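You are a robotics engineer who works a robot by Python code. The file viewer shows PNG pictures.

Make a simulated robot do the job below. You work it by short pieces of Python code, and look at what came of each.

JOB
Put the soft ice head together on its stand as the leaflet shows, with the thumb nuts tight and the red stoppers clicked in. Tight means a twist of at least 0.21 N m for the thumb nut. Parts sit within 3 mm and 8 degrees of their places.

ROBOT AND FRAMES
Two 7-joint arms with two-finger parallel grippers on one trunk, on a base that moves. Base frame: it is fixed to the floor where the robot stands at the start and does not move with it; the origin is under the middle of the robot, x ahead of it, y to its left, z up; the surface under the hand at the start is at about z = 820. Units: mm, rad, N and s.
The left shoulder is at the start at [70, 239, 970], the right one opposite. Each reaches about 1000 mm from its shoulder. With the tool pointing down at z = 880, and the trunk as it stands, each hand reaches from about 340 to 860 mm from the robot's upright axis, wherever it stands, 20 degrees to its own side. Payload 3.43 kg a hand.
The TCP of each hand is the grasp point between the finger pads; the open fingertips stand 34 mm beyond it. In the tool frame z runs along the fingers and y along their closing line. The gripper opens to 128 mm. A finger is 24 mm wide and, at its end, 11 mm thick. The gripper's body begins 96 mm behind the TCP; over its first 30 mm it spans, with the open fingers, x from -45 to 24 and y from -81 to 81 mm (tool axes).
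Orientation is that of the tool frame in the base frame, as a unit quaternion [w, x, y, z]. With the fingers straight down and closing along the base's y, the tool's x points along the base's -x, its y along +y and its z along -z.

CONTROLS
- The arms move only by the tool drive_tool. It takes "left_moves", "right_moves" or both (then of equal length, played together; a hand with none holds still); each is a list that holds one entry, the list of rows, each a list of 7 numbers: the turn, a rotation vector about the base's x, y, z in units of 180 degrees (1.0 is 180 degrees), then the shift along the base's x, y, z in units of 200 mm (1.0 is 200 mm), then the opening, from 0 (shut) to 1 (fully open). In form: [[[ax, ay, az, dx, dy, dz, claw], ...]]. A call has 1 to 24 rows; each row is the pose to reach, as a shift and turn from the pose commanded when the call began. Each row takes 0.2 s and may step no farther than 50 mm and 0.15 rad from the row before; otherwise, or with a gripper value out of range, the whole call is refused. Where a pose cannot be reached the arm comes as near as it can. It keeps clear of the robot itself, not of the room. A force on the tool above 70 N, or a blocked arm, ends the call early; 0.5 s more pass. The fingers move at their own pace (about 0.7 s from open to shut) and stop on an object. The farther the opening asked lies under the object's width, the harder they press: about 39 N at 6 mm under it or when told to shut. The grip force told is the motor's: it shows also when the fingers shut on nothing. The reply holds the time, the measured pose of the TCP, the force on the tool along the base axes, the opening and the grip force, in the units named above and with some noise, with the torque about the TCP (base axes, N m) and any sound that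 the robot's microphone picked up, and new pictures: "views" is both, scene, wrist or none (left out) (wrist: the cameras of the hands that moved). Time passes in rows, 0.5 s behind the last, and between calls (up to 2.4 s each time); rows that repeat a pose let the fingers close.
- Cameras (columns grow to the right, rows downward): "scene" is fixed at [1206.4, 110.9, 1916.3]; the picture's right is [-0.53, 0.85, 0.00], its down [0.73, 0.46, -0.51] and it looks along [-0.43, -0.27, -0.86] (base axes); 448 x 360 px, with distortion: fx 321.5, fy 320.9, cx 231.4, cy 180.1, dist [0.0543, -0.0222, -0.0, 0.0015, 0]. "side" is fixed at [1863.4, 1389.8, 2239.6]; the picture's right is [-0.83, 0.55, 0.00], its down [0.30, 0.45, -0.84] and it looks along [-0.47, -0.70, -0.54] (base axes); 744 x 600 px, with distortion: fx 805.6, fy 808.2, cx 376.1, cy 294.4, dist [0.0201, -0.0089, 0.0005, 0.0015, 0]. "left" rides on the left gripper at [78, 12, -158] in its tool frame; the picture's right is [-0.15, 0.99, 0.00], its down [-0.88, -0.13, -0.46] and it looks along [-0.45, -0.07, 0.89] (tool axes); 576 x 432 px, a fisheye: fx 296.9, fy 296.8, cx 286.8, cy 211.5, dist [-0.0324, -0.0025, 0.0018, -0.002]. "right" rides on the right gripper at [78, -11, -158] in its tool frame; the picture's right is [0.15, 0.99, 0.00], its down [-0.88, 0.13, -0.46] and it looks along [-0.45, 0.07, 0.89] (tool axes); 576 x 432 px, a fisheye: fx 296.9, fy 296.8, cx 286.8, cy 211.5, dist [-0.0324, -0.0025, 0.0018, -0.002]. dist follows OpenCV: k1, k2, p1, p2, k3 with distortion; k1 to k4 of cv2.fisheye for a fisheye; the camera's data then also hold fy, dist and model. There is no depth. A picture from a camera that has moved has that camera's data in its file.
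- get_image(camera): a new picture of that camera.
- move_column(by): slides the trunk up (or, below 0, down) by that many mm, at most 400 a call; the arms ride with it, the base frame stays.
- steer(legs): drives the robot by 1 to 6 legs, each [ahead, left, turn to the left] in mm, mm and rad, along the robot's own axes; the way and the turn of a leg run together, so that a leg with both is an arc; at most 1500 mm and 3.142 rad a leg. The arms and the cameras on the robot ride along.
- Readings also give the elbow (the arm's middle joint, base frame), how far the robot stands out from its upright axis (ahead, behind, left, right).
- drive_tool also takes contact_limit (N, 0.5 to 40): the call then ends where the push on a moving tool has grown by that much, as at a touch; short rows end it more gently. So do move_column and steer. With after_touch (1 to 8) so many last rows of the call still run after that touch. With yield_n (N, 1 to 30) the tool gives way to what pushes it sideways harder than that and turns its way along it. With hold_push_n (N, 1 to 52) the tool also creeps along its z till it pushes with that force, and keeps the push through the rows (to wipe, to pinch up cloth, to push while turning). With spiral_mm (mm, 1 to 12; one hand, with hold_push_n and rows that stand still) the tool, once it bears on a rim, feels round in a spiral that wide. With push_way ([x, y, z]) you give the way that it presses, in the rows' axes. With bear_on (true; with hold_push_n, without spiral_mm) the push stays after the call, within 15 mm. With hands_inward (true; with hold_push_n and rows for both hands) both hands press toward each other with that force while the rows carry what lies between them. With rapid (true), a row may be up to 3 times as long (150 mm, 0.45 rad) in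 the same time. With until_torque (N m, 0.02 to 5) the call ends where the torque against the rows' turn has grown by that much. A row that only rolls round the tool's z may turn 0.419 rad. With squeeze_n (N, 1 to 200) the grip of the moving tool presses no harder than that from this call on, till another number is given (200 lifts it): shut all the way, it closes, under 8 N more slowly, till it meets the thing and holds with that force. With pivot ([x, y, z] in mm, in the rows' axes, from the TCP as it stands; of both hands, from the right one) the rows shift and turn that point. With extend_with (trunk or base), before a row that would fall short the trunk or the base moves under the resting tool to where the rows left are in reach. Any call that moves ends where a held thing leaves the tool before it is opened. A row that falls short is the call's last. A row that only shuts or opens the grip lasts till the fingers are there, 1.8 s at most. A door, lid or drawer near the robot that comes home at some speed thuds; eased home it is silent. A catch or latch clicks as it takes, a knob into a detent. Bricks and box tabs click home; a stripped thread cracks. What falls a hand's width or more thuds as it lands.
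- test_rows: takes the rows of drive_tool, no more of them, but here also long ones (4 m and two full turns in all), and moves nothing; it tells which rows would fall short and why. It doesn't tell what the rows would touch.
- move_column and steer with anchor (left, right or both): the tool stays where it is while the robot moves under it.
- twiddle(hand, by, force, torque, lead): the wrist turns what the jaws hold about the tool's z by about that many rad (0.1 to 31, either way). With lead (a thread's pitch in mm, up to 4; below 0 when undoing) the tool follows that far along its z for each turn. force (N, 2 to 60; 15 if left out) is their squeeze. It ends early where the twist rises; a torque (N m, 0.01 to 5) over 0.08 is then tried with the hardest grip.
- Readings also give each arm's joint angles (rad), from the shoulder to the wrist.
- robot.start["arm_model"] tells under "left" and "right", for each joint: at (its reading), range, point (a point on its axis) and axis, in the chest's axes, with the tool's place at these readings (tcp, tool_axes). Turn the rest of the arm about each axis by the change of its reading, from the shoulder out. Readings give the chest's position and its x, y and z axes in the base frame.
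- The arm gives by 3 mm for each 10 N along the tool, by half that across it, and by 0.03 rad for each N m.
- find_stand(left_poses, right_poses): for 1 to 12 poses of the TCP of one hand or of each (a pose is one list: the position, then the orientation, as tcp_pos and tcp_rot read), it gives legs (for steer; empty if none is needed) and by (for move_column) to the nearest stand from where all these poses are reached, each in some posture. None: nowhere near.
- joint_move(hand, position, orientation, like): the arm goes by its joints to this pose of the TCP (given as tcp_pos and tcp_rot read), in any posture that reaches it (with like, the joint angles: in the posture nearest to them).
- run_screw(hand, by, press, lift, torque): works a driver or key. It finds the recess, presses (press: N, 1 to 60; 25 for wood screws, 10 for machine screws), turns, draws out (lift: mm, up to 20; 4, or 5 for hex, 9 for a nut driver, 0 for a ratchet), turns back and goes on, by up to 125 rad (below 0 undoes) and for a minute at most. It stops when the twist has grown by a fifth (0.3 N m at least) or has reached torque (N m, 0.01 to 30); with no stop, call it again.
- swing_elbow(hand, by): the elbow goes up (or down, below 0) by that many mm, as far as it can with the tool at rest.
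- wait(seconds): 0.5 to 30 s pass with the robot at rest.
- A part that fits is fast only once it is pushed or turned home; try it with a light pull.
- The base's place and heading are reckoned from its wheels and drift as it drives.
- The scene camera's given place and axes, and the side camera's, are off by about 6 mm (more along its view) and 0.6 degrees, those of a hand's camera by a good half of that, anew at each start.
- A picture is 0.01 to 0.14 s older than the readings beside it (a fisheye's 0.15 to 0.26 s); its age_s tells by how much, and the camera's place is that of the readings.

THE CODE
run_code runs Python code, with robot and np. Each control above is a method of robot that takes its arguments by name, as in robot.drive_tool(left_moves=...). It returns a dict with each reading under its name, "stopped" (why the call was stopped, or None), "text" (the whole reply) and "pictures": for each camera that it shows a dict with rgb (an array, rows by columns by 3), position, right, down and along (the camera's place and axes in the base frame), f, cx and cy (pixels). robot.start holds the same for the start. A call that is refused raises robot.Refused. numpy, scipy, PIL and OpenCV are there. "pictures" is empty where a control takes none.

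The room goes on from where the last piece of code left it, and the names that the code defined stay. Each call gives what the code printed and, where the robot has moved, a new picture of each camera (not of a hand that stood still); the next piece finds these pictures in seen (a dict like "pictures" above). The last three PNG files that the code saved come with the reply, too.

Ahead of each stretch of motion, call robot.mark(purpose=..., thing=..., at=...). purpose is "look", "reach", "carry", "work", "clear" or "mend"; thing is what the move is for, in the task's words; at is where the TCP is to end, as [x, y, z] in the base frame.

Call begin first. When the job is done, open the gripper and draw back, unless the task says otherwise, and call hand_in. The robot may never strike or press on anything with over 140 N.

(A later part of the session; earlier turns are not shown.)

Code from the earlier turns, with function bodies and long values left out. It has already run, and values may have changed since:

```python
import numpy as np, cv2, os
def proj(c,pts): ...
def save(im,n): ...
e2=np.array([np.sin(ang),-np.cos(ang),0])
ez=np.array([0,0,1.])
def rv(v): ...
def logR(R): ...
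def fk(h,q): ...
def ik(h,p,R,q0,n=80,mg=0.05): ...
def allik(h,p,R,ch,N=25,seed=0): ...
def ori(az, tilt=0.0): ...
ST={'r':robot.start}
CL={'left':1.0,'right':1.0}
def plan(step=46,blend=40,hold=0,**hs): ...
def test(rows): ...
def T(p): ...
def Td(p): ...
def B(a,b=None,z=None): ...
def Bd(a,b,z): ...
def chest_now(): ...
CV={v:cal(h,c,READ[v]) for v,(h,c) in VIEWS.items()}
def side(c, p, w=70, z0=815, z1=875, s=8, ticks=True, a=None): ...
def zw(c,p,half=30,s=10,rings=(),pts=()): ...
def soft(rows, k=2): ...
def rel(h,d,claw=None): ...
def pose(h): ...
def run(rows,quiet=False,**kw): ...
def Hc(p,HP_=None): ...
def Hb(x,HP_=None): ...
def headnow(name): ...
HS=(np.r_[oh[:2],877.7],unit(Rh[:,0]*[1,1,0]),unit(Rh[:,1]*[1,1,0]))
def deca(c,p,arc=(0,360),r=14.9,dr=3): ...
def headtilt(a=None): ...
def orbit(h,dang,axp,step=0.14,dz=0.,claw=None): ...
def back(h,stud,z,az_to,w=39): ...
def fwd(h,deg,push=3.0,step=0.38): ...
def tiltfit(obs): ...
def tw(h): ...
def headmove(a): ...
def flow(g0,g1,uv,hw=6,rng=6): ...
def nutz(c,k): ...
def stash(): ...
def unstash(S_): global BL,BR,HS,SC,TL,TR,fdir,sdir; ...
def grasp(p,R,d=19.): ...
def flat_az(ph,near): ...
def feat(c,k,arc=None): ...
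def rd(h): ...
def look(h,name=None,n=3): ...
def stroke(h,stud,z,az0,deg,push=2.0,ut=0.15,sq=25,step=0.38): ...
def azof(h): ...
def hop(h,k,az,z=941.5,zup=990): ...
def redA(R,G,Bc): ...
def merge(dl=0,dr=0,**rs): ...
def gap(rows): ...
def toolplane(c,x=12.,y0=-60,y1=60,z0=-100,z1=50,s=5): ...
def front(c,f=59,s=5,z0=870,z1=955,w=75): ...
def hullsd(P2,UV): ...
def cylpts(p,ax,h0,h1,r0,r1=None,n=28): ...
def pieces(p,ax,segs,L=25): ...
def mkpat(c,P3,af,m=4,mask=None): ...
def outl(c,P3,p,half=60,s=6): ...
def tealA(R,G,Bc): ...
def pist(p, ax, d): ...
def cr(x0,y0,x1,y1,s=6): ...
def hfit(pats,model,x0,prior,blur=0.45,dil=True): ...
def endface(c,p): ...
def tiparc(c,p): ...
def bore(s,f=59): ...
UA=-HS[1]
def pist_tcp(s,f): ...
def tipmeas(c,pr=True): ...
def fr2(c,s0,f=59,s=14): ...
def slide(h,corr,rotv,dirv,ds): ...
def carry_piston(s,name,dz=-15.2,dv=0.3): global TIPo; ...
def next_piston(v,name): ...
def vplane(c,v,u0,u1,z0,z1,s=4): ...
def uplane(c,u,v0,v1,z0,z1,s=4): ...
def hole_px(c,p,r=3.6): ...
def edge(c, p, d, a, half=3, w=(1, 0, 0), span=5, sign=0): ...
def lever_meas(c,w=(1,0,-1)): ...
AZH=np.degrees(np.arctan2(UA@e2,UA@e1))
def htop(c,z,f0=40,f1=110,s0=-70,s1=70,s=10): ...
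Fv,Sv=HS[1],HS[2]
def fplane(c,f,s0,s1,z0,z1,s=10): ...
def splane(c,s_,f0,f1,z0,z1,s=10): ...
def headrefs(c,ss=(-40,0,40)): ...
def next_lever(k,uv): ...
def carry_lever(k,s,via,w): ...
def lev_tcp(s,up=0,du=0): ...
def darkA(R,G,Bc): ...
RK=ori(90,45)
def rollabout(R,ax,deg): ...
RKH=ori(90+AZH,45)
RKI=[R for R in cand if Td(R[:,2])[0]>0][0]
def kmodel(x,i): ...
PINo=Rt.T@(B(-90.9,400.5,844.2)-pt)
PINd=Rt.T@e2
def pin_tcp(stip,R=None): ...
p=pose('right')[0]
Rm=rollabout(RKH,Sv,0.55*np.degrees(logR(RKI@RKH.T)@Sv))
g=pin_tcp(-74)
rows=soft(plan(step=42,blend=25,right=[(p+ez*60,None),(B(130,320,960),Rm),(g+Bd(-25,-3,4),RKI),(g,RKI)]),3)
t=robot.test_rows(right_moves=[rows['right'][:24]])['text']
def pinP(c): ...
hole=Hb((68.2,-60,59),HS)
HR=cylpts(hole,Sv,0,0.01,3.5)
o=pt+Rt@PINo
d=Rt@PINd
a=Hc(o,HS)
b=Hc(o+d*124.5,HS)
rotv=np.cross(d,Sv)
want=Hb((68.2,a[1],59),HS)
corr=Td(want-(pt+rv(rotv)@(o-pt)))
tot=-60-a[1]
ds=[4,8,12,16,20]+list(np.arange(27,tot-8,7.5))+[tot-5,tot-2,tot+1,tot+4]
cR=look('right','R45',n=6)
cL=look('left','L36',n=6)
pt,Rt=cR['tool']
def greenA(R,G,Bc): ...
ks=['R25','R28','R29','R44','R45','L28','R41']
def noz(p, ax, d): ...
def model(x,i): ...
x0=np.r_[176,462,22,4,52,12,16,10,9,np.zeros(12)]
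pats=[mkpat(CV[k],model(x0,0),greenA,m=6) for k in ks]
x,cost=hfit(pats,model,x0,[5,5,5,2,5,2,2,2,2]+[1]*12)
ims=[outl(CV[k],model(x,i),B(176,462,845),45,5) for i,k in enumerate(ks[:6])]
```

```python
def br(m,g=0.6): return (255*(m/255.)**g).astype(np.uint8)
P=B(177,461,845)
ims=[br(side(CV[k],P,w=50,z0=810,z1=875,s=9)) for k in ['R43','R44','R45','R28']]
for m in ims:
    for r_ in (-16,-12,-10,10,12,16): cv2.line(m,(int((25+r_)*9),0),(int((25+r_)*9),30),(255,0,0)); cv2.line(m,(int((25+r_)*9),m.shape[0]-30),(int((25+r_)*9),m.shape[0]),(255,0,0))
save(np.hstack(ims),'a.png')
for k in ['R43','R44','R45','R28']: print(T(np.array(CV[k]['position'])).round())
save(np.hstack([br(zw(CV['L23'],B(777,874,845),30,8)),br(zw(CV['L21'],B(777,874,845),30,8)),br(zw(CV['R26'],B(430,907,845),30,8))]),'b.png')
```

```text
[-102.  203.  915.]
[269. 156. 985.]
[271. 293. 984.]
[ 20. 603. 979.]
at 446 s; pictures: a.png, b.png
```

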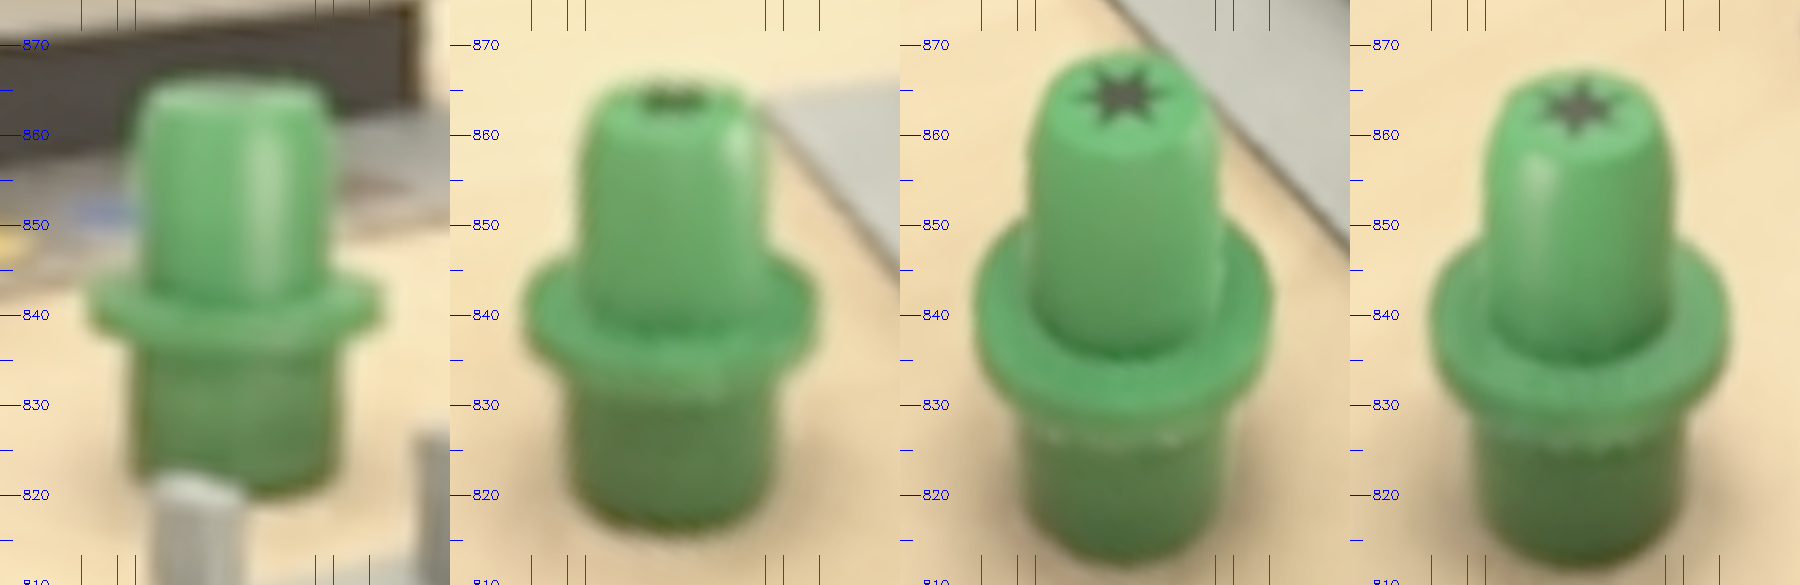

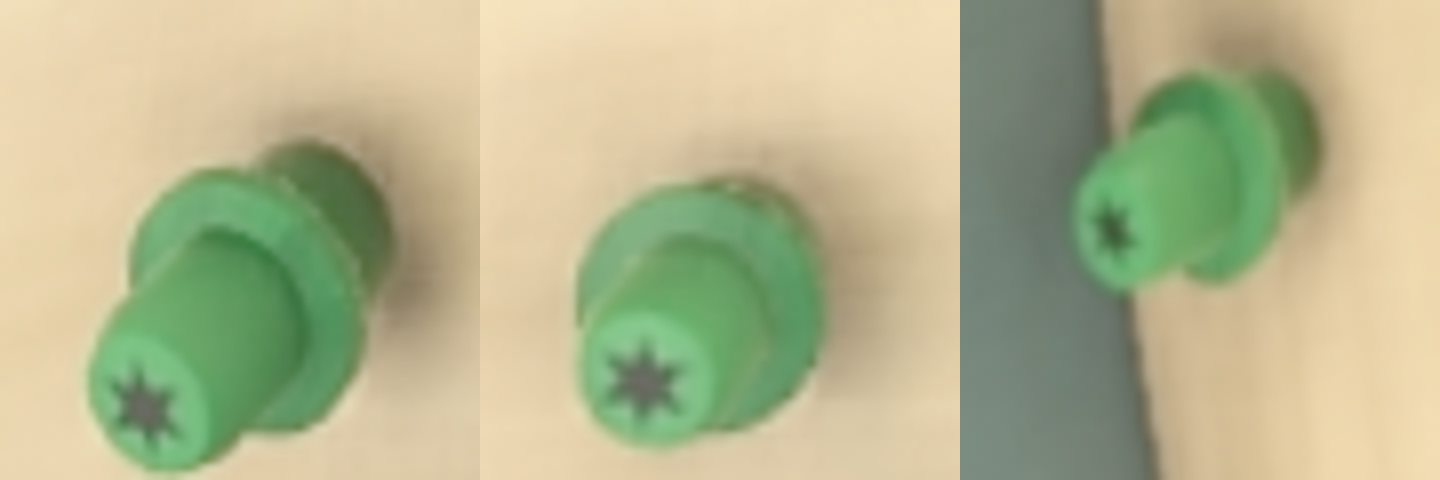

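```python
from scipy.spatial import cKDTree
def quadpts(a,b,c,d,st=6):
    a,b,c,d=map(np.array,(a,b,c,d)); n=int(max(np.linalg.norm(b-a),np.linalg.norm(c-d))/st)+2; m=int(max(np.linalg.norm(d-a),np.linalg.norm(c-b))/st)+2
    return np.array([(a+(b-a)*s)*(1-t)+(d+(c-d)*s)*t for s in np.linspace(0,1,n) for t in np.linspace(0,1,m)])
def boxpts(u0,u1,v0,v1,z0,z1,st=5):
    g=np.array(np.meshgrid(np.linspace(u0,u1,int((u1-u0)/st)+2),np.linspace(v0,v1,int((v1-v0)/st)+2),np.linspace(z0,z1,int((z1-z0)/st)+2))).reshape(3,-1).T
    return g[(np.isin(g[:,0],[u0,u1]))|(np.isin(g[:,1],[v0,v1]))|(np.isin(g[:,2],[z0,z1]))]
OB={'leaf':np.vstack([quadpts((949,598,822),(526,571,822),(519,720,1085),(940,748,1085)),quadpts((858,592,822),(850,780,822),(852,690,995),(852,690,995)),quadpts((624,577,822),(614,765,822),(617,675,995),(617,675,995))]),
    'part':quadpts((0,955,820),(990,955,820),(990,955,1168),(0,955,1168),8),
    'head':np.vstack([boxpts(312,328,503,602,930,1021),boxpts(329,447,493,613,878,926),boxpts(329,447,433,673,850,889),boxpts(310,410,493,613,926,947),boxpts(288,329,500,605,896,920),boxpts(312,328,472,493,929,945)]+[boxpts(u-14,u+14,v-14,v+14,889,923) for u in (347,431) for v in (448,658.5)])}
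def Tm(P): return np.array([T(p) for p in P])
def handpts(p,R,w=30):
    o=[]
    for sg in (1,-1):
        o.append(boxpts(-12,12,w/2,w/2+11,-10,34,8)*[1,sg,1]); o.append(boxpts(-12,12,w/2,w/2+16.5,-96,-10,10)*[1,sg,1])
    o.append(boxpts(-45,24,-81,81,-126,-96,10)); o.append(boxpts(55,102,-32,32,-185,-150,12))
    return np.vstack(o)@R.T+p
KD={k:cKDTree(np.array([B(*x) for x in v])) for k,v in OB.items()}
def handclear(p,R,w=30):
    P=handpts(p,R,w); out={k:t.query(P)[0].min() for k,t in KD.items()}; out['tab']=P[:,2].min()-820
    for z,r_ in [(-150,48),(-185,50),(-236,62)]:
        c=p+R[:,2]*z
        for k,t in KD.items(): out[k]=min(out[k],t.query(c)[0]-r_)
        out['tab']=min(out['tab'],c[2]-820-r_)
    return {k:int(v) for k,v in out.items()}
def armclear(Ps):
    P=np.array([Ps[3]+(Ps[5]-Ps[3])*t for t in np.linspace(0,1,20)]); r_=np.linspace(60,45,20)
    return int(min((t.query(P)[0]-r_).min() for t in KD.values()))
def opts(h,p,R,N=30,sg=None):
    o=allik(h,p,R,chest_now(),N); cur=np.array(ST['r'][h+'_joint angles'])
    o=[x for x in o if (sg is None or np.sign(x[1][5])==sg) and np.sign(x[1][2])==np.sign(cur[2] if h=='left' else -1) ]
    o=sorted(o,key=lambda x:x[2][3][2])
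    return [(round(m,2),T(Ps[3]).round().astype(int).tolist(),armclear(Ps),q.round(1).tolist()) for m,q,Ps in o[::max(1,len(o)//4)]]
def nz_pick(uv,az,beta):
    R=ori(az,beta); b=np.radians(abs(beta)); zc=843.6+10*np.cos(b)+12*np.sin(b)
    return grasp(B(*uv,zc),R,24),R,zc-820
for az,beta in [(0,-20),(-10,-30),(-12,-45),(180,-20),(190,-30),(170,30),(10,30),(90,0)]:
    p,R,hc=nz_pick((777,874),az,beta); print('B',az,beta,handclear(p,R,34))
    for o in opts('left',p,R,sg=1): print('     ',o)
```

```text
B 0 -20 {'leaf': 69, 'part': 0, 'head': 359, 'tab': 23}
      (np.float64(0.42), [908, 538, 1105], -31, [0.5, 0.5, -0.1, 1.2, -2.4, 1.6, -1.4])
      (np.float64(0.42), [908, 538, 1106], -31, [0.5, 0.5, -0.1, 1.2, -2.4, 1.6, -1.4])
      (np.float64(0.51), [936, 544, 1122], -25, [0.5, 0.5, -0.2, 1.2, -2.2, 1.5, -1.3])
      (np.float64(0.99), [1009, 623, 1277], 36, [1.0, 0.9, -1.6, 1.2, -1.4, 0.9, -1.2])
      (np.float64(0.47), [988, 656, 1329], 36, [1.3, 0.8, -2.1, 1.2, -1.0, 0.7, -1.3])
      (np.float64(0.18), [963, 675, 1357], 36, [1.4, 0.7, -2.4, 1.2, -0.7, 0.6, -1.4])
      (np.float64(0.14), [959, 678, 1361], 36, [1.4, 0.7, -2.4, 1.2, -0.6, 0.5, -1.5])
B -10 -30 {'leaf': 43, 'part': 8, 'head': 356, 'tab': 23}
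      (np.float64(0.53), [928, 514, 1096], -46, [0.4, 0.5, -0.0, 1.2, -2.2, 1.5, -1.3])
      (np.float64(1.05), [1029, 561, 1206], -10, [0.6, 0.9, -0.9, 1.2, -1.6, 1.0, -1.1])
      (np.float64(0.32), [1002, 650, 1337], 32, [1.3, 0.9, -2.2, 1.2, -0.5, 0.5, -1.6])
      (np.float64(0.15), [986, 663, 1352], 36, [1.4, 0.8, -2.4, 1.2, -0.2, 0.5, -1.7])
      (np.float64(0.12), [983, 665, 1355], 37, [1.4, 0.8, -2.4, 1.2, -0.2, 0.4, -1.8])
B -12 -45 {'leaf': 36, 'part': 16, 'head': 355, 'tab': 23}
      (np.float64(1.04), [1030, 534, 1178], -11, [0.5, 0.8, -0.7, 1.1, -1.3, 0.9, -1.5])
      (np.float64(0.79), [1036, 602, 1274], 0, [1.0, 0.9, -1.8, 1.1, -0.4, 0.6, -1.9])
      (np.float64(0.53), [1025, 620, 1295], 3, [1.1, 0.9, -2.0, 1.1, -0.1, 0.6, -2.0])
      (np.float64(0.37), [1014, 632, 1307], 5, [1.2, 0.9, -2.2, 1.1, 0.1, 0.6, -2.1])
      (np.float64(0.17), [999, 647, 1320], 7, [1.3, 0.8, -2.4, 1.1, 0.4, 0.6, -2.3])
      (np.float64(0.12), [994, 650, 1323], 7, [1.3, 0.8, -2.4, 1.1, 0.4, 0.6, -2.3])
      (np.float64(0.1), [993, 652, 1324], 8, [1.3, 0.8, -2.5, 1.1, 0.4, 0.6, -2.3])
B 180 -20 {'leaf': 81, 'part': 0, 'head': 273, 'tab': 23}
      (np.float64(0.05), [859, 583, 1128], -22, [0.6, 0.4, -0.6, 1.2, -2.8, 1.8, 2.1])
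      (np.float64(0.39), [899, 623, 1186], 7, [0.8, 0.5, -1.1, 1.2, -2.4, 1.6, 2.4])
      (np.float64(0.11), [837, 711, 1358], 36, [1.4, 0.4, -2.5, 1.2, -1.5, 1.0, 2.6])
B 190 -30 {'leaf': 60, 'part': 9, 'head': 253, 'tab': 23}
      (np.float64(0.06), [765, 534, 1081], -46, [0.5, 0.1, -0.2, 1.2, 2.8, 1.8, 1.7])
      (np.float64(0.05), [863, 596, 1142], -26, [0.7, 0.4, -0.8, 1.2, -2.8, 1.8, 2.1])
      (np.float64(0.48), [882, 661, 1238], 21, [1.0, 0.5, -1.6, 1.2, -2.3, 1.5, 2.5])
      (np.float64(0.07), [804, 712, 1350], 58, [1.4, 0.4, -2.5, 1.2, -1.6, 1.1, 2.7])
B 170 30 {'leaf': 43, 'part': 5, 'head': 356, 'tab': 23}
      (np.float64(0.46), [1012, 640, 1325], 29, [1.2, 0.9, -2.1, 1.2, -0.7, 0.5, 1.7])
      (np.float64(0.45), [1011, 640, 1325], 29, [1.2, 0.9, -2.1, 1.2, -0.7, 0.5, 1.7])
      (np.float64(0.29), [1000, 652, 1340], 33, [1.3, 0.8, -2.3, 1.2, -0.5, 0.5, 1.6])
B 10 30 {'leaf': 60, 'part': 5, 'head': 211, 'tab': 23}
      (np.float64(0.18), [743, 527, 1078], -46, [0.5, 0.1, -0.0, 1.2, 2.7, 1.7, -1.5])
      (np.float64(0.06), [863, 596, 1142], -26, [0.7, 0.4, -0.9, 1.2, -2.8, 1.8, -1.0])
      (np.float64(0.09), [866, 600, 1148], -23, [0.7, 0.4, -0.9, 1.2, -2.8, 1.7, -1.0])
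      (np.float64(0.1), [809, 711, 1347], 57, [1.4, 0.4, -2.5, 1.2, -1.7, 1.1, -0.5])
B 90 0 {'leaf': 39, 'part': 19, 'head': 311, 'tab': 23}
      (np.float64(0.05), [851, 545, 1094], -30, [0.5, 0.3, -0.1, 1.2, -2.8, 1.7, -2.9])
      (np.float64(0.33), [913, 565, 1129], -16, [0.6, 0.5, -0.5, 1.2, -2.5, 1.6, -2.7])
      (np.float64(0.47), [947, 587, 1168], 1, [0.7, 0.6, -0.8, 1.2, -2.3, 1.5, -2.5])
      (np.float64(0.29), [927, 689, 1353], 36, [1.4, 0.7, -2.3, 1.2, -1.4, 0.8, -2.3])
      (np.float64(0.16), [913, 696, 1367], 36, [1.4, 0.6, -2.4, 1.2, -1.3, 0.7, -2.3])
      (np.float64(0.08), [902, 701, 1376], 36, [1.5, 0.6, -2.5, 1.2, -1.2, 0.6, -2.4])
at 446 s; pictures: none, as the robot has not moved
```

```python
def nz_ins(s,beta,phi,gap=0,hc=None):
    # beta<0: camera near the nozzle's axis; phi: roll of the wrist toward the robot
    b=np.radians(abs(beta)); hc=23.6+10*np.cos(b)+12*np.sin(b) if hc is None else hc
    R=ori(180+AZH,90-abs(beta)) if beta<0 else ori(AZH,-(90-abs(beta)))
    c=[rollabout(R,UA,d) for d in (phi,-phi)]; R=max(c,key=lambda R:R[:,2]@e2)
    return grasp(bore(s,-59-gap+18-hc),R,24),R
for h,s_,beta,phi in [('right',40,45,55),('right',40,60,50),('right',40,-45,55),('right',40,-60,50),('right',0,45,55),('left',40,-45,55),('left',0,-45,55),('left',-40,-25,55),('left',-40,25,55),('left',-40,-30,60)]:
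    p,R=nz_ins(s_,beta,phi); p2,_=nz_ins(s_,beta,phi,32); print(h,s_,beta,phi,handclear(p,R,27),handclear(p2,R,27))
    for o in opts(h,p2,R,N=24,sg=1 if h=='left' else -1): print('     ',o)
```

```text
right 40 45 55 {'leaf': 41, 'part': 334, 'head': 5, 'tab': 52} {'leaf': 19, 'part': 334, 'head': 37, 'tab': 52}
      (np.float64(0.18), [435, 216, 1024], 128, [0.0, -0.2, -1.1, 1.4, -1.2, -1.7, -0.5])
      (np.float64(0.12), [466, 186, 1031], 150, [-0.1, -0.3, -1.0, 1.4, -1.4, -1.6, -0.5])
      (np.float64(0.09), [484, 173, 1037], 160, [-0.1, -0.3, -0.9, 1.4, -1.5, -1.5, -0.5])
      (np.float64(0.05), [500, 162, 1043], 168, [-0.2, -0.3, -0.8, 1.4, -1.5, -1.4, -0.5])
      (np.float64(0.05), [501, 162, 1044], 168, [-0.2, -0.4, -0.8, 1.4, -1.5, -1.4, -0.5])
      (np.float64(0.05), [501, 161, 1044], 168, [-0.2, -0.4, -0.8, 1.4, -1.5, -1.4, -0.5])
      (np.float64(0.05), [501, 161, 1044], 169, [-0.2, -0.4, -0.8, 1.4, -1.5, -1.4, -0.5])
right 40 60 50 {'leaf': 45, 'part': 334, 'head': 5, 'tab': 60} {'leaf': 17, 'part': 334, 'head': 37, 'tab': 60}
      (np.float64(0.33), [368, 213, 1011], 116, [0.1, -0.1, -1.2, 1.7, -1.0, -1.7, -0.6])
      (np.float64(0.19), [450, 137, 1026], 154, [-0.2, -0.2, -0.9, 1.7, -1.2, -1.4, -0.8])
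      (np.float64(0.05), [512, 105, 1053], 173, [-0.3, -0.3, -0.7, 1.7, -1.3, -1.1, -0.8])
      (np.float64(0.05), [514, 104, 1054], 173, [-0.3, -0.4, -0.7, 1.7, -1.3, -1.1, -0.8])
right 40 -45 55 {'leaf': 41, 'part': 334, 'head': 5, 'tab': 59} {'leaf': 19, 'part': 334, 'head': 37, 'tab': 59}
      (np.float64(0.13), [466, 187, 1030], 149, [-0.1, -0.3, -1.0, 1.4, -1.4, -1.6, 2.6])
      (np.float64(0.06), [496, 165, 1041], 167, [-0.2, -0.3, -0.8, 1.4, -1.5, -1.5, 2.6])
      (np.float64(0.05), [501, 162, 1044], 168, [-0.2, -0.4, -0.8, 1.4, -1.5, -1.4, 2.6])
right 40 -60 50 {'leaf': 45, 'part': 334, 'head': 5, 'tab': 60} {'leaf': 17, 'part': 334, 'head': 37, 'tab': 60}
      (np.float64(0.21), [441, 143, 1023], 151, [-0.2, -0.2, -0.9, 1.7, -1.2, -1.4, 2.4])
      (np.float64(0.07), [313, 309, 1032], 87, [0.3, 0.0, -1.5, 1.7, -0.7, -1.9, 2.8])
      (np.float64(0.09), [499, 111, 1046], 169, [-0.3, -0.3, -0.7, 1.7, -1.3, -1.2, 2.3])
      (np.float64(0.05), [514, 104, 1054], 173, [-0.3, -0.4, -0.7, 1.7, -1.3, -1.1, 2.3])
right 0 45 55 {'leaf': 66, 'part': 374, 'head': 6, 'tab': 52} {'leaf': 45, 'part': 374, 'head': 37, 'tab': 52}
      (np.float64(0.22), [431, 181, 1020], 151, [-0.1, -0.2, -1.1, 1.5, -1.3, -1.7, -0.5])
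      (np.float64(0.14), [470, 143, 1032], 175, [-0.2, -0.3, -1.0, 1.5, -1.5, -1.6, -0.5])
      (np.float64(0.13), [478, 137, 1035], 179, [-0.2, -0.3, -0.9, 1.5, -1.5, -1.5, -0.5])
      (np.float64(0.05), [512, 116, 1052], 194, [-0.3, -0.3, -0.8, 1.5, -1.6, -1.4, -0.5])
      (np.float64(0.05), [514, 115, 1053], 195, [-0.3, -0.4, -0.8, 1.5, -1.6, -1.4, -0.5])
      (np.float64(0.05), [514, 115, 1053], 194, [-0.3, -0.4, -0.8, 1.5, -1.6, -1.4, -0.5])
      (np.float64(0.05), [514, 115, 1053], 195, [-0.3, -0.4, -0.8, 1.5, -1.6, -1.4, -0.5])
left 40 -45 55 {'leaf': 41, 'part': 334, 'head': 5, 'tab': 59} {'leaf': 19, 'part': 334, 'head': 37, 'tab': 59}
      (np.float64(0.08), [991, 307, 1058], 168, [-0.2, 0.5, -0.8, 2.1, 2.8, 0.5, 2.7])
      (np.float64(0.1), [993, 311, 1059], 168, [-0.2, 0.6, -0.8, 2.1, 2.8, 0.5, 2.7])
      (np.float64(0.07), [1003, 343, 1068], 168, [-0.1, 0.6, -0.9, 2.1, 2.6, 0.5, 2.9])
left 0 -45 55 {'leaf': 66, 'part': 374, 'head': 6, 'tab': 59} {'leaf': 45, 'part': 374, 'head': 37, 'tab': 59}
      (np.float64(0.11), [987, 258, 1057], 203, [-0.3, 0.5, -0.8, 2.1, 2.8, 0.5, 2.6])
      (np.float64(0.18), [993, 271, 1059], 203, [-0.3, 0.5, -0.8, 2.1, 2.7, 0.5, 2.7])
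      (np.float64(0.05), [1006, 312, 1067], 203, [-0.2, 0.6, -0.9, 2.1, 2.5, 0.5, 3.0])
left -40 -25 55 {'leaf': 77, 'part': 406, 'head': 6, 'tab': 38} {'leaf': 79, 'part': 406, 'head': 38, 'tab': 38}
      (np.float64(0.55), [1029, 299, 1081], 167, [-0.2, 0.6, -0.8, 2.0, -1.7, 0.0, 0.9])
      (np.float64(0.55), [1031, 305, 1083], 167, [-0.2, 0.7, -0.8, 2.0, -2.3, 0.0, 1.5])
      (np.float64(0.15), [1031, 306, 1083], 167, [-0.2, 0.7, -0.8, 2.0, 2.7, 0.0, 2.8])
      (np.float64(0.07), [1031, 306, 1083], 167, [-0.2, 0.7, -0.8, 2.0, 2.6, 0.0, 2.9])
      (np.float64(0.05), [1031, 306, 1083], 167, [-0.2, 0.7, -0.8, 2.0, 2.6, 0.0, 3.0])
left -40 25 55 {'leaf': 94, 'part': 402, 'head': 6, 'tab': 27} {'leaf': 80, 'part': 402, 'head': 38, 'tab': 27}
      (np.float64(0.48), [873, 126, 1049], 167, [-0.5, 0.1, -0.1, 2.0, -1.8, 0.8, -2.5])
      (np.float64(0.49), [881, 129, 1049], 167, [-0.5, 0.1, -0.1, 2.0, -1.8, 0.7, -2.5])
      (np.float64(0.55), [1031, 304, 1083], 167, [-0.2, 0.6, -0.8, 2.0, -2.0, 0.0, -1.9])
      (np.float64(0.55), [1031, 305, 1083], 167, [-0.2, 0.7, -0.8, 2.0, -2.2, 0.0, -1.7])
      (np.float64(0.55), [1031, 305, 1083], 167, [-0.2, 0.7, -0.8, 2.0, -2.3, 0.0, -1.6])
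      (np.float64(0.22), [1032, 306, 1083], 167, [-0.2, 0.7, -0.8, 2.0, 2.6, 0.0, -0.3])
      (np.float64(0.3), [957, 584, 1171], 125, [0.8, 0.7, -2.3, 2.0, 1.8, 1.0, 1.1])
left -40 -30 60 {'leaf': 96, 'part': 416, 'head': 6, 'tab': 37} {'leaf': 81, 'part': 416, 'head': 38, 'tab': 37}
      (np.float64(0.53), [982, 202, 1064], 187, [-0.4, 0.4, -0.5, 2.0, -1.9, 0.2, 0.8])
      (np.float64(0.53), [1001, 230, 1068], 187, [-0.4, 0.5, -0.6, 2.0, -2.1, 0.1, 1.1])
      (np.float64(0.22), [1018, 266, 1075], 187, [-0.3, 0.6, -0.8, 2.0, 2.6, 0.1, 2.8])
      (np.float64(0.12), [1019, 268, 1075], 187, [-0.3, 0.6, -0.8, 2.0, 2.5, 0.1, 2.9])
      (np.float64(0.05), [1020, 270, 1076], 187, [-0.3, 0.6, -0.8, 2.0, 2.4, 0.1, 3.0])
at 446 s; pictures: none, as the robot has not moved
```

```python
NSEG=[(0.7,18,12,12),(18,22,16.2,16.2),(22,38,10.5,10.5),(38,43.5,10.5,8.7)]
def nozP(p,ax,top_only=False): return pieces(p,ax,NSEG[1:] if top_only else NSEG,L=40)
def greenA(R,G,Bc): return np.clip((1.16-R/(G+1e-6))/0.65,0,1)
def nzfit(c,uv,free_z=False):
    P0=nozP(B(*uv,820),ez); ax=proj(c,B(*uv,863))-proj(c,B(*uv,820)); f0=proj(c,B(*uv,838))
    mk=lambda UV:np.min([hullsd(proj(c,P),UV) for P in P0[1:]],0)<hullsd(proj(c,P0[0]),UV)
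    pats=[mkpat(c,P0,greenA,m=4,mask=mk)]
    x,cost=hfit(pats,lambda x,i:nozP(B(x[0],x[1],820+x[2]),ez),[*uv,0],[5,5,1e-3]); return x,cost
for k in ['R26','R36','R39','R41','R37']:
    x,cost=nzfit(CV[k],(430,907)); x,cost=nzfit(CV[k],x[:2]); print('C',k,x.round(1),round(cost,2))
for k in ['L21','L23']:
    x,cost=nzfit(CV[k],(777,874)); x,cost=nzfit(CV[k],x[:2]); print('B',k,x.round(1),round(cost,2))
for k in ['R25','R36','R41','R45','L28','L26']:
    x,cost=nzfit(CV[k],(177,461)); print('1',k,x.round(1),round(cost,2))
for uv,az,beta in [((430,907),80,30),((430,907),90,35),((777,874),80,12),((177,461),100,25)]:
    p,R,hc=nz_pick(uv,az,beta); print(uv,az,beta,handclear(p,R,34))
    for o in opts('left',p,R,sg=1): print('     ',o)
for s_,beta,phi in [(40,30,55),(40,30,65),(40,35,60),(40,40,60),(0,25,55),(0,20,50),(-40,12,45),(-40,15,48)]:
    p,R=nz_ins(s_,beta,phi); p2,_=nz_ins(s_,beta,phi,30); print(s_,beta,phi,handclear(p,R,26),handclear(p2,R,21))
```

```text
C R26 [421.5 913.4   0.    0.4] 0.53
C R36 [422.6 915.2   0.    0.3] 0.5
C R39 [421.7 914.8   0.    0.4] 0.56
C R41 [422.3 918.2   0.    1. ] 0.52
C R37 [423.5 916.    0.    0.7] 0.47
B L21 [769.2 882.5  -0.    0.2] 0.06
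B L23 [768.5 881.5  -0.   -0. ] 0.04
1 R25 [177.4 460.3  -0.   -0.1] 0.08
1 R36 [176.8 462.4  -0.   -0.3] 0.1
1 R41 [176.3 462.   -0.   -0. ] 0.08
1 R45 [176.3 462.4  -0.    0.1] 0.09
1 L28 [176.3 461.    0.    0.1] 0.14
1 L26 [176.2 455.8   0.    0.1] 0.19
(430, 907) 80 30 {'leaf': 64, 'part': 28, 'head': 66, 'tab': 23}
      (np.float64(0.14), [603, 504, 1110], 6, [0.6, -0.3, -0.2, 1.0, 2.7, 1.2, -2.3])
      (np.float64(0.07), [583, 491, 1113], 14, [0.6, -0.3, -0.1, 1.0, 2.6, 1.2, -2.4])
      (np.float64(0.12), [692, 625, 1180], -15, [0.9, 0.1, -1.3, 1.0, -2.7, 1.2, -1.7])
      (np.float64(0.16), [693, 630, 1187], -13, [0.9, 0.1, -1.4, 1.0, -2.7, 1.2, -1.6])
      (np.float64(0.05), [616, 671, 1327], 40, [1.4, -0.1, -2.5, 1.0, -1.9, 0.8, -1.2])
(430, 907) 90 35 {'leaf': 35, 'part': 32, 'head': 53, 'tab': 23}
      (np.float64(0.11), [635, 489, 1085], -6, [0.5, -0.2, -0.3, 1.1, 2.7, 1.2, -2.4])
      (np.float64(0.07), [591, 461, 1092], 7, [0.5, -0.3, -0.1, 1.1, 2.6, 1.1, -2.6])
      (np.float64(0.07), [724, 632, 1181], -29, [0.9, 0.2, -1.5, 1.1, -2.8, 1.2, -1.7])
      (np.float64(0.15), [722, 644, 1198], -24, [1.0, 0.2, -1.6, 1.1, -2.7, 1.1, -1.6])
      (np.float64(0.2), [656, 682, 1312], 11, [1.3, 0.0, -2.4, 1.1, -2.3, 0.8, -1.1])
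(777, 874) 80 12 {'leaf': 14, 'part': 48, 'head': 297, 'tab': 23}
      (np.float64(0.05), [890, 507, 1079], -31, [0.4, 0.4, -0.2, 1.4, -2.8, 1.6, -2.6])
      (np.float64(0.19), [927, 523, 1102], -25, [0.4, 0.5, -0.4, 1.4, -2.7, 1.5, -2.4])
      (np.float64(0.33), [959, 543, 1133], -16, [0.5, 0.6, -0.6, 1.4, -2.5, 1.4, -2.3])
      (np.float64(0.37), [967, 549, 1143], -13, [0.5, 0.7, -0.7, 1.4, -2.5, 1.4, -2.2])
      (np.float64(0.13), [930, 692, 1377], 40, [1.5, 0.7, -2.4, 1.4, -1.9, 0.6, -1.6])
      (np.float64(0.05), [918, 698, 1387], 40, [1.5, 0.6, -2.5, 1.4, -1.8, 0.6, -1.6])
      (np.float64(0.05), [918, 698, 1387], 40, [1.5, 0.6, -2.5, 1.4, -1.8, 0.6, -1.6])
(177, 461) 100 25 {'leaf': 316, 'part': 474, 'head': 64, 'tab': 23}
40 30 55 {'leaf': 33, 'part': 331, 'head': 5, 'tab': 33} {'leaf': 19, 'part': 331, 'head': 35, 'tab': 33}
40 30 65 {'leaf': 34, 'part': 337, 'head': 5, 'tab': 23} {'leaf': 19, 'part': 338, 'head': 35, 'tab': 23}
40 35 60 {'leaf': 38, 'part': 336, 'head': 5, 'tab': 34} {'leaf': 21, 'part': 337, 'head': 35, 'tab': 34}
40 40 60 {'leaf': 41, 'part': 336, 'head': 5, 'tab': 39} {'leaf': 21, 'part': 337, 'head': 35, 'tab': 39}
0 25 55 {'leaf': 62, 'part': 362, 'head': 6, 'tab': 27} {'leaf': 50, 'part': 362, 'head': 35, 'tab': 27}
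0 20 50 {'leaf': 45, 'part': 348, 'head': 6, 'tab': 25} {'leaf': 46, 'part': 347, 'head': 35, 'tab': 25}
-40 12 45 {'leaf': 55, 'part': 370, 'head': 6, 'tab': 17} {'leaf': 57, 'part': 370, 'head': 36, 'tab': 17}
-40 15 48 {'leaf': 66, 'part': 377, 'head': 6, 'tab': 19} {'leaf': 67, 'part': 377, 'head': 36, 'tab': 19}
at 446 s; pictures: none, as the robot has not moved
```

```python
NB,NC,N1=(768.8,882.0),(422.0,914.0),(176.6,461.6)
def summ(h,p,R,N=24,sg=None):
    o=allik(h,p,R,chest_now(),N); o=[x for x in o if (sg is None or np.sign(x[1][5])==sg) and x[1][2]<0.3 and x[1][1]<1.6]
    if not o: return 'none'
    b=o[0]; cl=[armclear(x[2]) for x in o]
    hi=max(o,key=lambda x:x[2][3][2]*(x[0]>0.25))
    return f"best m={b[0]:.2f} el={T(b[2][3]).round()} cl={cl[0]} q={b[1].round(1)} | hi el={T(hi[2][3]).round()} m={hi[0]:.2f} cl={armclear(hi[2])} | min cl={min(cl)}"
print('left C')
for az,beta in [(60,30),(68,30),(70,25),(75,20)]:
    p,R,hc=nz_pick(NC,az,beta); print(az,beta,handclear(p,R,32),summ('left',p,R,sg=1))
print('left 1')
for az,beta in [(130,25),(160,25),(0,-25),(-30,-25),(120,12)]:
    p,R,hc=nz_pick(N1,az,beta); print(az,beta,handclear(p,R,32),summ('left',p,R))
print('right C')
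for az,beta in [(45,60),(45,45),(50,55)]:
    p,R,hc=nz_pick(NC,az,beta); print(az,beta,handclear(p,R,32),summ('right',p,R,sg=-1))
print('right ins')
for s_,beta,phi in [(40,60,25),(40,60,35),(40,60,60),(40,55,35),(0,60,0),(0,60,15),(-40,60,0),(-40,55,0),(-40,50,0)]:
    p,R=nz_ins(s_,beta,phi); p2,_=nz_ins(s_,beta,phi,30); print(s_,beta,phi,handclear(p2,R,21),summ('right',p2,R,sg=-1))
```

```text
left C
60 30 {'leaf': 119, 'part': 14, 'head': 81, 'tab': 23} best m=0.27 el=[ 606.  615. 1216.] cl=23 q=[ 1.  -0.1 -1.5  0.6 -2.6  1.2 -1.4] | hi el=[ 606.  615. 1216.] m=0.27 cl=23 | min cl=19
68 30 {'leaf': 101, 'part': 17, 'head': 79, 'tab': 23} best m=0.21 el=[ 639.  623. 1204.] cl=7 q=[ 1.  -0.  -1.4  0.7 -2.7  1.2 -1.5] | hi el=[ 639.  623. 1204.] m=0.21 cl=7 | min cl=2
70 25 {'leaf': 100, 'part': 17, 'head': 92, 'tab': 23} best m=0.28 el=[ 645.  627. 1207.] cl=11 q=[ 1.  -0.  -1.4  0.7 -2.6  1.2 -1.6] | hi el=[ 645.  627. 1207.] m=0.28 cl=11 | min cl=2
75 20 {'leaf': 100, 'part': 18, 'head': 104, 'tab': 23} best m=0.35 el=[ 653.  631. 1208.] cl=16 q=[ 1.  -0.  -1.3  0.7 -2.5  1.2 -1.8] | hi el=[ 653.  631. 1208.] m=0.35 cl=16 | min cl=2
left 1
130 25 {'leaf': 290, 'part': 448, 'head': 32, 'tab': 23} best m=0.09 el=[ 556.  506. 1142.] cl=73 q=[ 0.8 -0.3 -1.8  1.3 -2.8  1.4 -1.8] | hi el=[ 556.  506. 1142.] m=0.09 cl=73 | min cl=73
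160 25 {'leaf': 264, 'part': 420, 'head': 27, 'tab': 23} best m=0.18 el=[ 599.  530. 1131.] cl=51 q=[ 0.8 -0.2 -1.7  1.4 -2.7  1.2 -2.3] | hi el=[ 599.  530. 1131.] m=0.18 cl=51 | min cl=51
0 -25 {'leaf': 262, 'part': 412, 'head': 17, 'tab': 23} best m=0.21 el=[ 589.  581. 1186.] cl=39 q=[ 0.9 -0.2 -1.9  1.4  0.7 -1.  -2.6] | hi el=[ 589.  581. 1186.] m=0.21 cl=39 | min cl=34
-30 -25 {'leaf': 265, 'part': 437, 'head': 15, 'tab': 23} best m=0.18 el=[ 605.  463. 1085.] cl=62 q=[ 0.5 -0.2 -1.5  1.4  0.2 -1.4 -2.4] | hi el=[ 605.  463. 1085.] m=0.18 cl=62 | min cl=59
120 12 {'leaf': 304, 'part': 436, 'head': 48, 'tab': 23} none
right C
45 60 {'leaf': 159, 'part': 12, 'head': 64, 'tab': 23} best m=0.49 el=[ 230.  449. 1130.] cl=21 q=[ 0.7  0.1 -0.9  0.7  1.8 -0.6 -1.4] | hi el=[ 230.  449. 1130.] m=0.49 cl=21 | min cl=-18
45 45 {'leaf': 149, 'part': 11, 'head': 77, 'tab': 23} best m=0.55 el=[ 199.  502. 1205.] cl=73 q=[ 1.   0.1 -1.6  0.8  1.9 -0.4 -0.9] | hi el=[ 199.  502. 1205.] m=0.55 cl=73 | min cl=12
50 55 {'leaf': 147, 'part': 13, 'head': 54, 'tab': 23} best m=0.48 el=[ 235.  434. 1115.] cl=8 q=[ 0.7  0.1 -0.8  0.8  1.3 -0.6 -1. ] | hi el=[ 235.  434. 1115.] m=0.48 cl=8 | min cl=-22
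right ins
40 60 25 {'leaf': 15, 'part': 322, 'head': 35, 'tab': 65} best m=0.16 el=[ 439.  232. 1027.] cl=127 q=[ 0.  -0.2 -0.9  1.7 -0.8 -1.8 -1.1] | hi el=[ 439.  232. 1027.] m=0.16 cl=127 | min cl=127
40 60 35 {'leaf': 17, 'part': 335, 'head': 35, 'tab': 63} best m=0.20 el=[ 393.  234. 1018.] cl=115 q=[ 0.1 -0.1 -1.1  1.7 -0.8 -1.8 -0.8] | hi el=[ 393.  234. 1018.] m=0.20 cl=115 | min cl=115
40 60 60 {'leaf': 21, 'part': 338, 'head': 35, 'tab': 58} best m=0.38 el=[ 355.  201. 1009.] cl=114 q=[ 0.  -0.  -1.2  1.7 -1.1 -1.6 -0.4] | hi el=[ 406.  145. 1014.] m=0.29 cl=138 | min cl=114
40 55 35 {'leaf': 17, 'part': 335, 'head': 35, 'tab': 63} best m=0.19 el=[ 418.  232. 1022.] cl=121 q=[ 0.1 -0.2 -1.   1.7 -0.9 -1.8 -0.8] | hi el=[ 418.  232. 1022.] m=0.19 cl=121 | min cl=121
0 60 0 {'leaf': 31, 'part': 319, 'head': 35, 'tab': 73} best m=0.09 el=[ 300.  527. 1210.] cl=120 q=[ 1.  -0.1 -1.9  1.6  1.  -1.9  0. ] | hi el=[ 300.  527. 1210.] m=0.09 cl=120 | min cl=120
0 60 15 {'leaf': 38, 'part': 343, 'head': 35, 'tab': 68} best m=0.07 el=[ 480.  205. 1037.] cl=155 q=[-0.1 -0.3 -0.8  1.7 -0.9 -1.9 -1.3] | hi el=[ 480.  205. 1037.] m=0.07 cl=155 | min cl=142
-40 60 0 {'leaf': 65, 'part': 359, 'head': 36, 'tab': 73} none
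-40 55 0 {'leaf': 61, 'part': 359, 'head': 36, 'tab': 73} none
-40 50 0 {'leaf': 57, 'part': 359, 'head': 36, 'tab': 72} none
at 446 s; pictures: none, as the robot has not moved
```

```python
def pathcheck(h,rows,every=1):
    cp,cR_=chest_now(); q=np.array(ST['r'][h+'_joint angles']); p0,R0_=pose(h)
    for i,x in enumerate(rows):
        p=p0+200*np.array(x[3:6]); R=rv(np.pi*np.array(x[:3]))@R0_
        q,e=ik(h,cR_.T@(p-cp),cR_.T@R,q,50); Ps=fk(h,q)[2]@cR_.T+cp
        if i%every==0 or i==len(rows)-1: print(i,T(p).round(),handclear(p,R,max(x[6]*128,21)),'arm',armclear(Ps),T(Ps[3]).round(),q.round(1),'' if e<2e-3 else 'MISS')
gC,RC_,hcC=nz_pick(NC,62,30); g1,R1_,hc1=nz_pick(N1,90,60)
wl=[(B(455,570,1065),ori(80,8),36),(B(400,790,1010),ori(64,26),36),(gC+Bd(-4,-12,55),RC_,36)]
rl_=soft(plan(step=44,blend=40,left=wl),3)['left']; pathcheck('left',rl_)
CLs=dict(CL); CL['right']=20/128; p,R=pose('right')
wr=[(p-R[:,2]*50,None,20),(g1+Bd(0,-28,45),R1_,36)]
rr_=soft(plan(step=40,blend=20,right=wr),3)['right']; CL.update(CLs); pathcheck('right',rr_)
rows=merge(left=rl_,right=[[0.]*6+[20/128]]+rr_); print(gap(rows)); test(rows)
```

```text
0 [ 544.  486. 1018.] {'leaf': 142, 'part': 419, 'head': 88, 'tab': 164} arm 191 [ 777.  711. 1341.] [ 1.4  0.3 -2.   2.4 -2.1  1.4 -0.7] 
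1 [ 514.  514. 1034.] {'leaf': 126, 'part': 395, 'head': 81, 'tab': 179} arm 205 [ 758.  714. 1360.] [ 1.4  0.3 -2.   2.3 -2.   1.4 -0.7] 
2 [ 484.  542. 1050.] {'leaf': 111, 'part': 367, 'head': 80, 'tab': 194} arm 216 [ 740.  715. 1378.] [ 1.5  0.2 -1.9  2.2 -2.   1.4 -0.7] 
3 [ 458.  575. 1059.] {'leaf': 93, 'part': 335, 'head': 78, 'tab': 203} arm 219 [ 725.  715. 1391.] [ 1.5  0.2 -1.9  2.1 -1.9  1.4 -0.7] 
4 [ 444.  616. 1054.] {'leaf': 67, 'part': 296, 'head': 70, 'tab': 197} arm 205 [ 717.  714. 1393.] [ 1.5  0.2 -1.9  2.  -1.9  1.4 -0.7] 
5 [ 433.  657. 1043.] {'leaf': 54, 'part': 257, 'head': 76, 'tab': 187} arm 188 [ 709.  712. 1391.] [ 1.5  0.2 -1.9  1.9 -2.   1.4 -0.8] 
6 [ 423.  698. 1033.] {'leaf': 62, 'part': 218, 'head': 76, 'tab': 176} arm 172 [ 697.  709. 1387.] [ 1.5  0.1 -2.   1.7 -2.   1.4 -0.8] 
7 [ 413.  739. 1023.] {'leaf': 53, 'part': 179, 'head': 85, 'tab': 166} arm 159 [ 682.  705. 1381.] [ 1.5  0.1 -2.   1.6 -2.   1.4 -0.8] 
8 [ 404.  780. 1010.] {'leaf': 55, 'part': 139, 'head': 90, 'tab': 154} arm 146 [ 666.  699. 1371.] [ 1.5  0.1 -2.   1.4 -2.   1.4 -0.9] 
9 [403. 818. 989.] {'leaf': 66, 'part': 100, 'head': 87, 'tab': 133} arm 127 [ 654.  693. 1354.] [ 1.4  0.  -2.   1.3 -2.   1.3 -0.9] 
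10 [408. 853. 963.] {'leaf': 80, 'part': 64, 'head': 99, 'tab': 107} arm 105 [ 644.  684. 1333.] [ 1.4 -0.  -2.   1.1 -2.   1.3 -1. ] 
11 [411. 879. 943.] {'leaf': 98, 'part': 38, 'head': 111, 'tab': 87} arm 89 [ 633.  675. 1315.] [ 1.3 -0.  -2.   1.  -2.1  1.2 -1.1] 
12 [412. 887. 938.] {'leaf': 104, 'part': 30, 'head': 109, 'tab': 82} arm 85 [ 629.  672. 1310.] [ 1.3 -0.  -2.   0.9 -2.1  1.2 -1.1] 
13 [412. 890. 935.] {'leaf': 107, 'part': 27, 'head': 108, 'tab': 79} arm 83 [ 627.  670. 1307.] [ 1.3 -0.1 -2.1  0.9 -2.1  1.2 -1.1] 
14 [412. 891. 934.] {'leaf': 108, 'part': 26, 'head': 107, 'tab': 78} arm 82 [ 626.  669. 1306.] [ 1.3 -0.1 -2.1  0.9 -2.1  1.2 -1.1] 
0 [302. 442. 961.] {'leaf': 245, 'part': 480, 'head': 6, 'tab': 101} arm 219 [ 231.  -63. 1082.] [-0.6  0.4  0.   2.3  1.  -0.9  0. ] 
1 [282. 420. 973.] {'leaf': 276, 'part': 501, 'head': 31, 'tab': 114} arm 250 [ 219.  -87. 1102.] [-0.6  0.4  0.1  2.3  1.  -0.9  0. ] 
2 [265. 419. 964.] {'leaf': 287, 'part': 502, 'head': 33, 'tab': 105} arm 254 [ 223.  -94. 1106.] [-0.7  0.4  0.1  2.3  0.9 -0.8 -0.1] 
3 [247. 418. 954.] {'leaf': 298, 'part': 503, 'head': 43, 'tab': 96} arm 254 [ 228. -100. 1109.] [-0.7  0.4  0.1  2.3  0.9 -0.8 -0.1] 
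4 [230. 416. 945.] {'leaf': 310, 'part': 503, 'head': 58, 'tab': 88} arm 254 [ 233. -105. 1112.] [-0.7  0.4  0.1  2.3  0.8 -0.7 -0.2] 
5 [213. 415. 936.] {'leaf': 323, 'part': 504, 'head': 69, 'tab': 81} arm 253 [ 238. -109. 1114.] [-0.7  0.4  0.1  2.2  0.8 -0.6 -0.3] 
6 [196. 414. 926.] {'leaf': 337, 'part': 505, 'head': 81, 'tab': 74} arm 252 [ 241. -111. 1115.] [-0.7  0.4  0.1  2.2  0.8 -0.5 -0.4] 
7 [183. 413. 919.] {'leaf': 348, 'part': 506, 'head': 92, 'tab': 70} arm 251 [ 242. -113. 1116.] [-0.7  0.4  0.1  2.2  0.7 -0.4 -0.4] 
8 [179. 413. 917.] {'leaf': 351, 'part': 506, 'head': 95, 'tab': 69} arm 251 [ 242. -113. 1116.] [-0.7  0.4  0.1  2.2  0.7 -0.4 -0.4] 
9 [177. 413. 916.] {'leaf': 352, 'part': 506, 'head': 96, 'tab': 68} arm 251 [ 242. -113. 1116.] [-0.7  0.4  0.1  2.1  0.7 -0.4 -0.4] 
10 [177. 413. 916.] {'leaf': 353, 'part': 506, 'head': 97, 'tab': 68} arm 251 [ 242. -113. 1116.] [-0.7  0.4  0.1  2.1  0.7 -0.4 -0.4] 
[244, 235, 248, 266, 295, 329, 365, 402, 438, 468, 499, 522, 529, 532, 533]
15 rows; every row is in reach
at 446 s; pictures: scene, side
```

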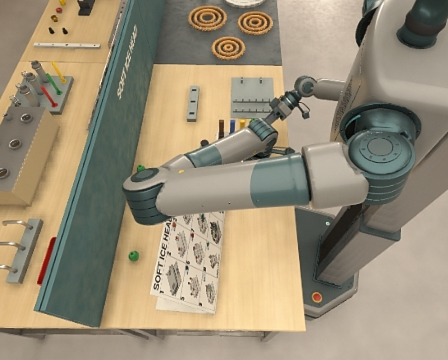

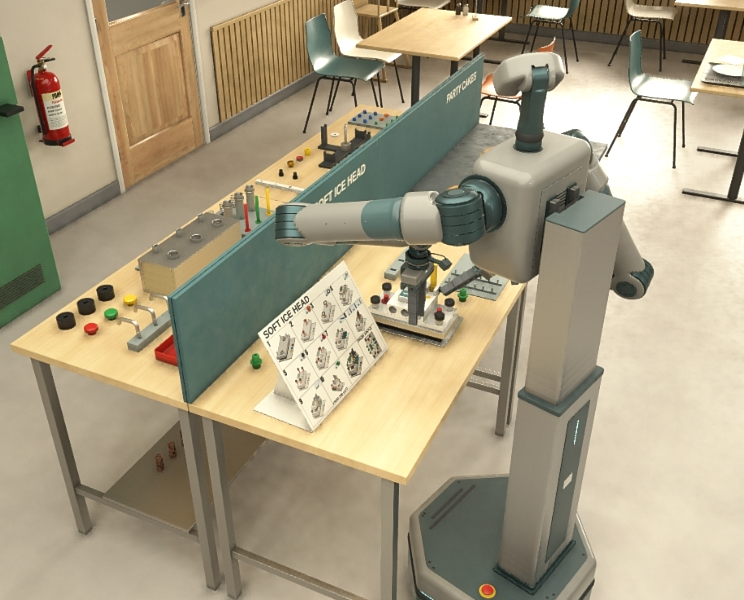

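```python
robot.mark(purpose='reach',thing='green nozzles',at=list(map(float,g1)))
for h in rows: rows[h]=rows[h]+[rows[h][-1]]
r=run(rows)
cR=look('right','R46',n=8); cL=look('left','L37',n=8)
xR,cost=nzfit(cR,N1); print(xR.round(2),cost)
save(np.hstack([outl(cR,nozP(B(*xR[:2],820),ez),B(*N1,845),50,8),outl(cL,nozP(B(*NC,820),ez),B(*NC,845),50,8)]),'a.png')
save(zw(cR,Hb((68,-65,59),HS),50,8),'b.png')
```

```text
t 449.1 stopped: None
left: T=[415.  891.8 934.2] F=[ 0.8  0.4 -0.2] M=[ 0.01  0.01 -0.01] w=36.2 g=0.2 q=[1.306, -0.028, -2.042, 0.942, -2.077, 1.218, -1.119] el=[ 633.  674. 1307.]
right: T=[178.1 412.5 915.1] F=[ 0.5 -0.7  0. ] M=[-0.01  0.    0.01] w=35.6 g=0.2 q=[-0.738, 0.372, 0.099, 2.15, 0.71, -0.391, -0.419] el=[ 236. -118. 1121.]
  est {'left': [412.2, 891.5, 933.7], 'right': [176.3, 412.7, 915.8]}
[177.7  462.66  -0.    -0.17] 0.11370993694242908
at 449 s; pictures: scene, right, left, side, a.png, b.png
```

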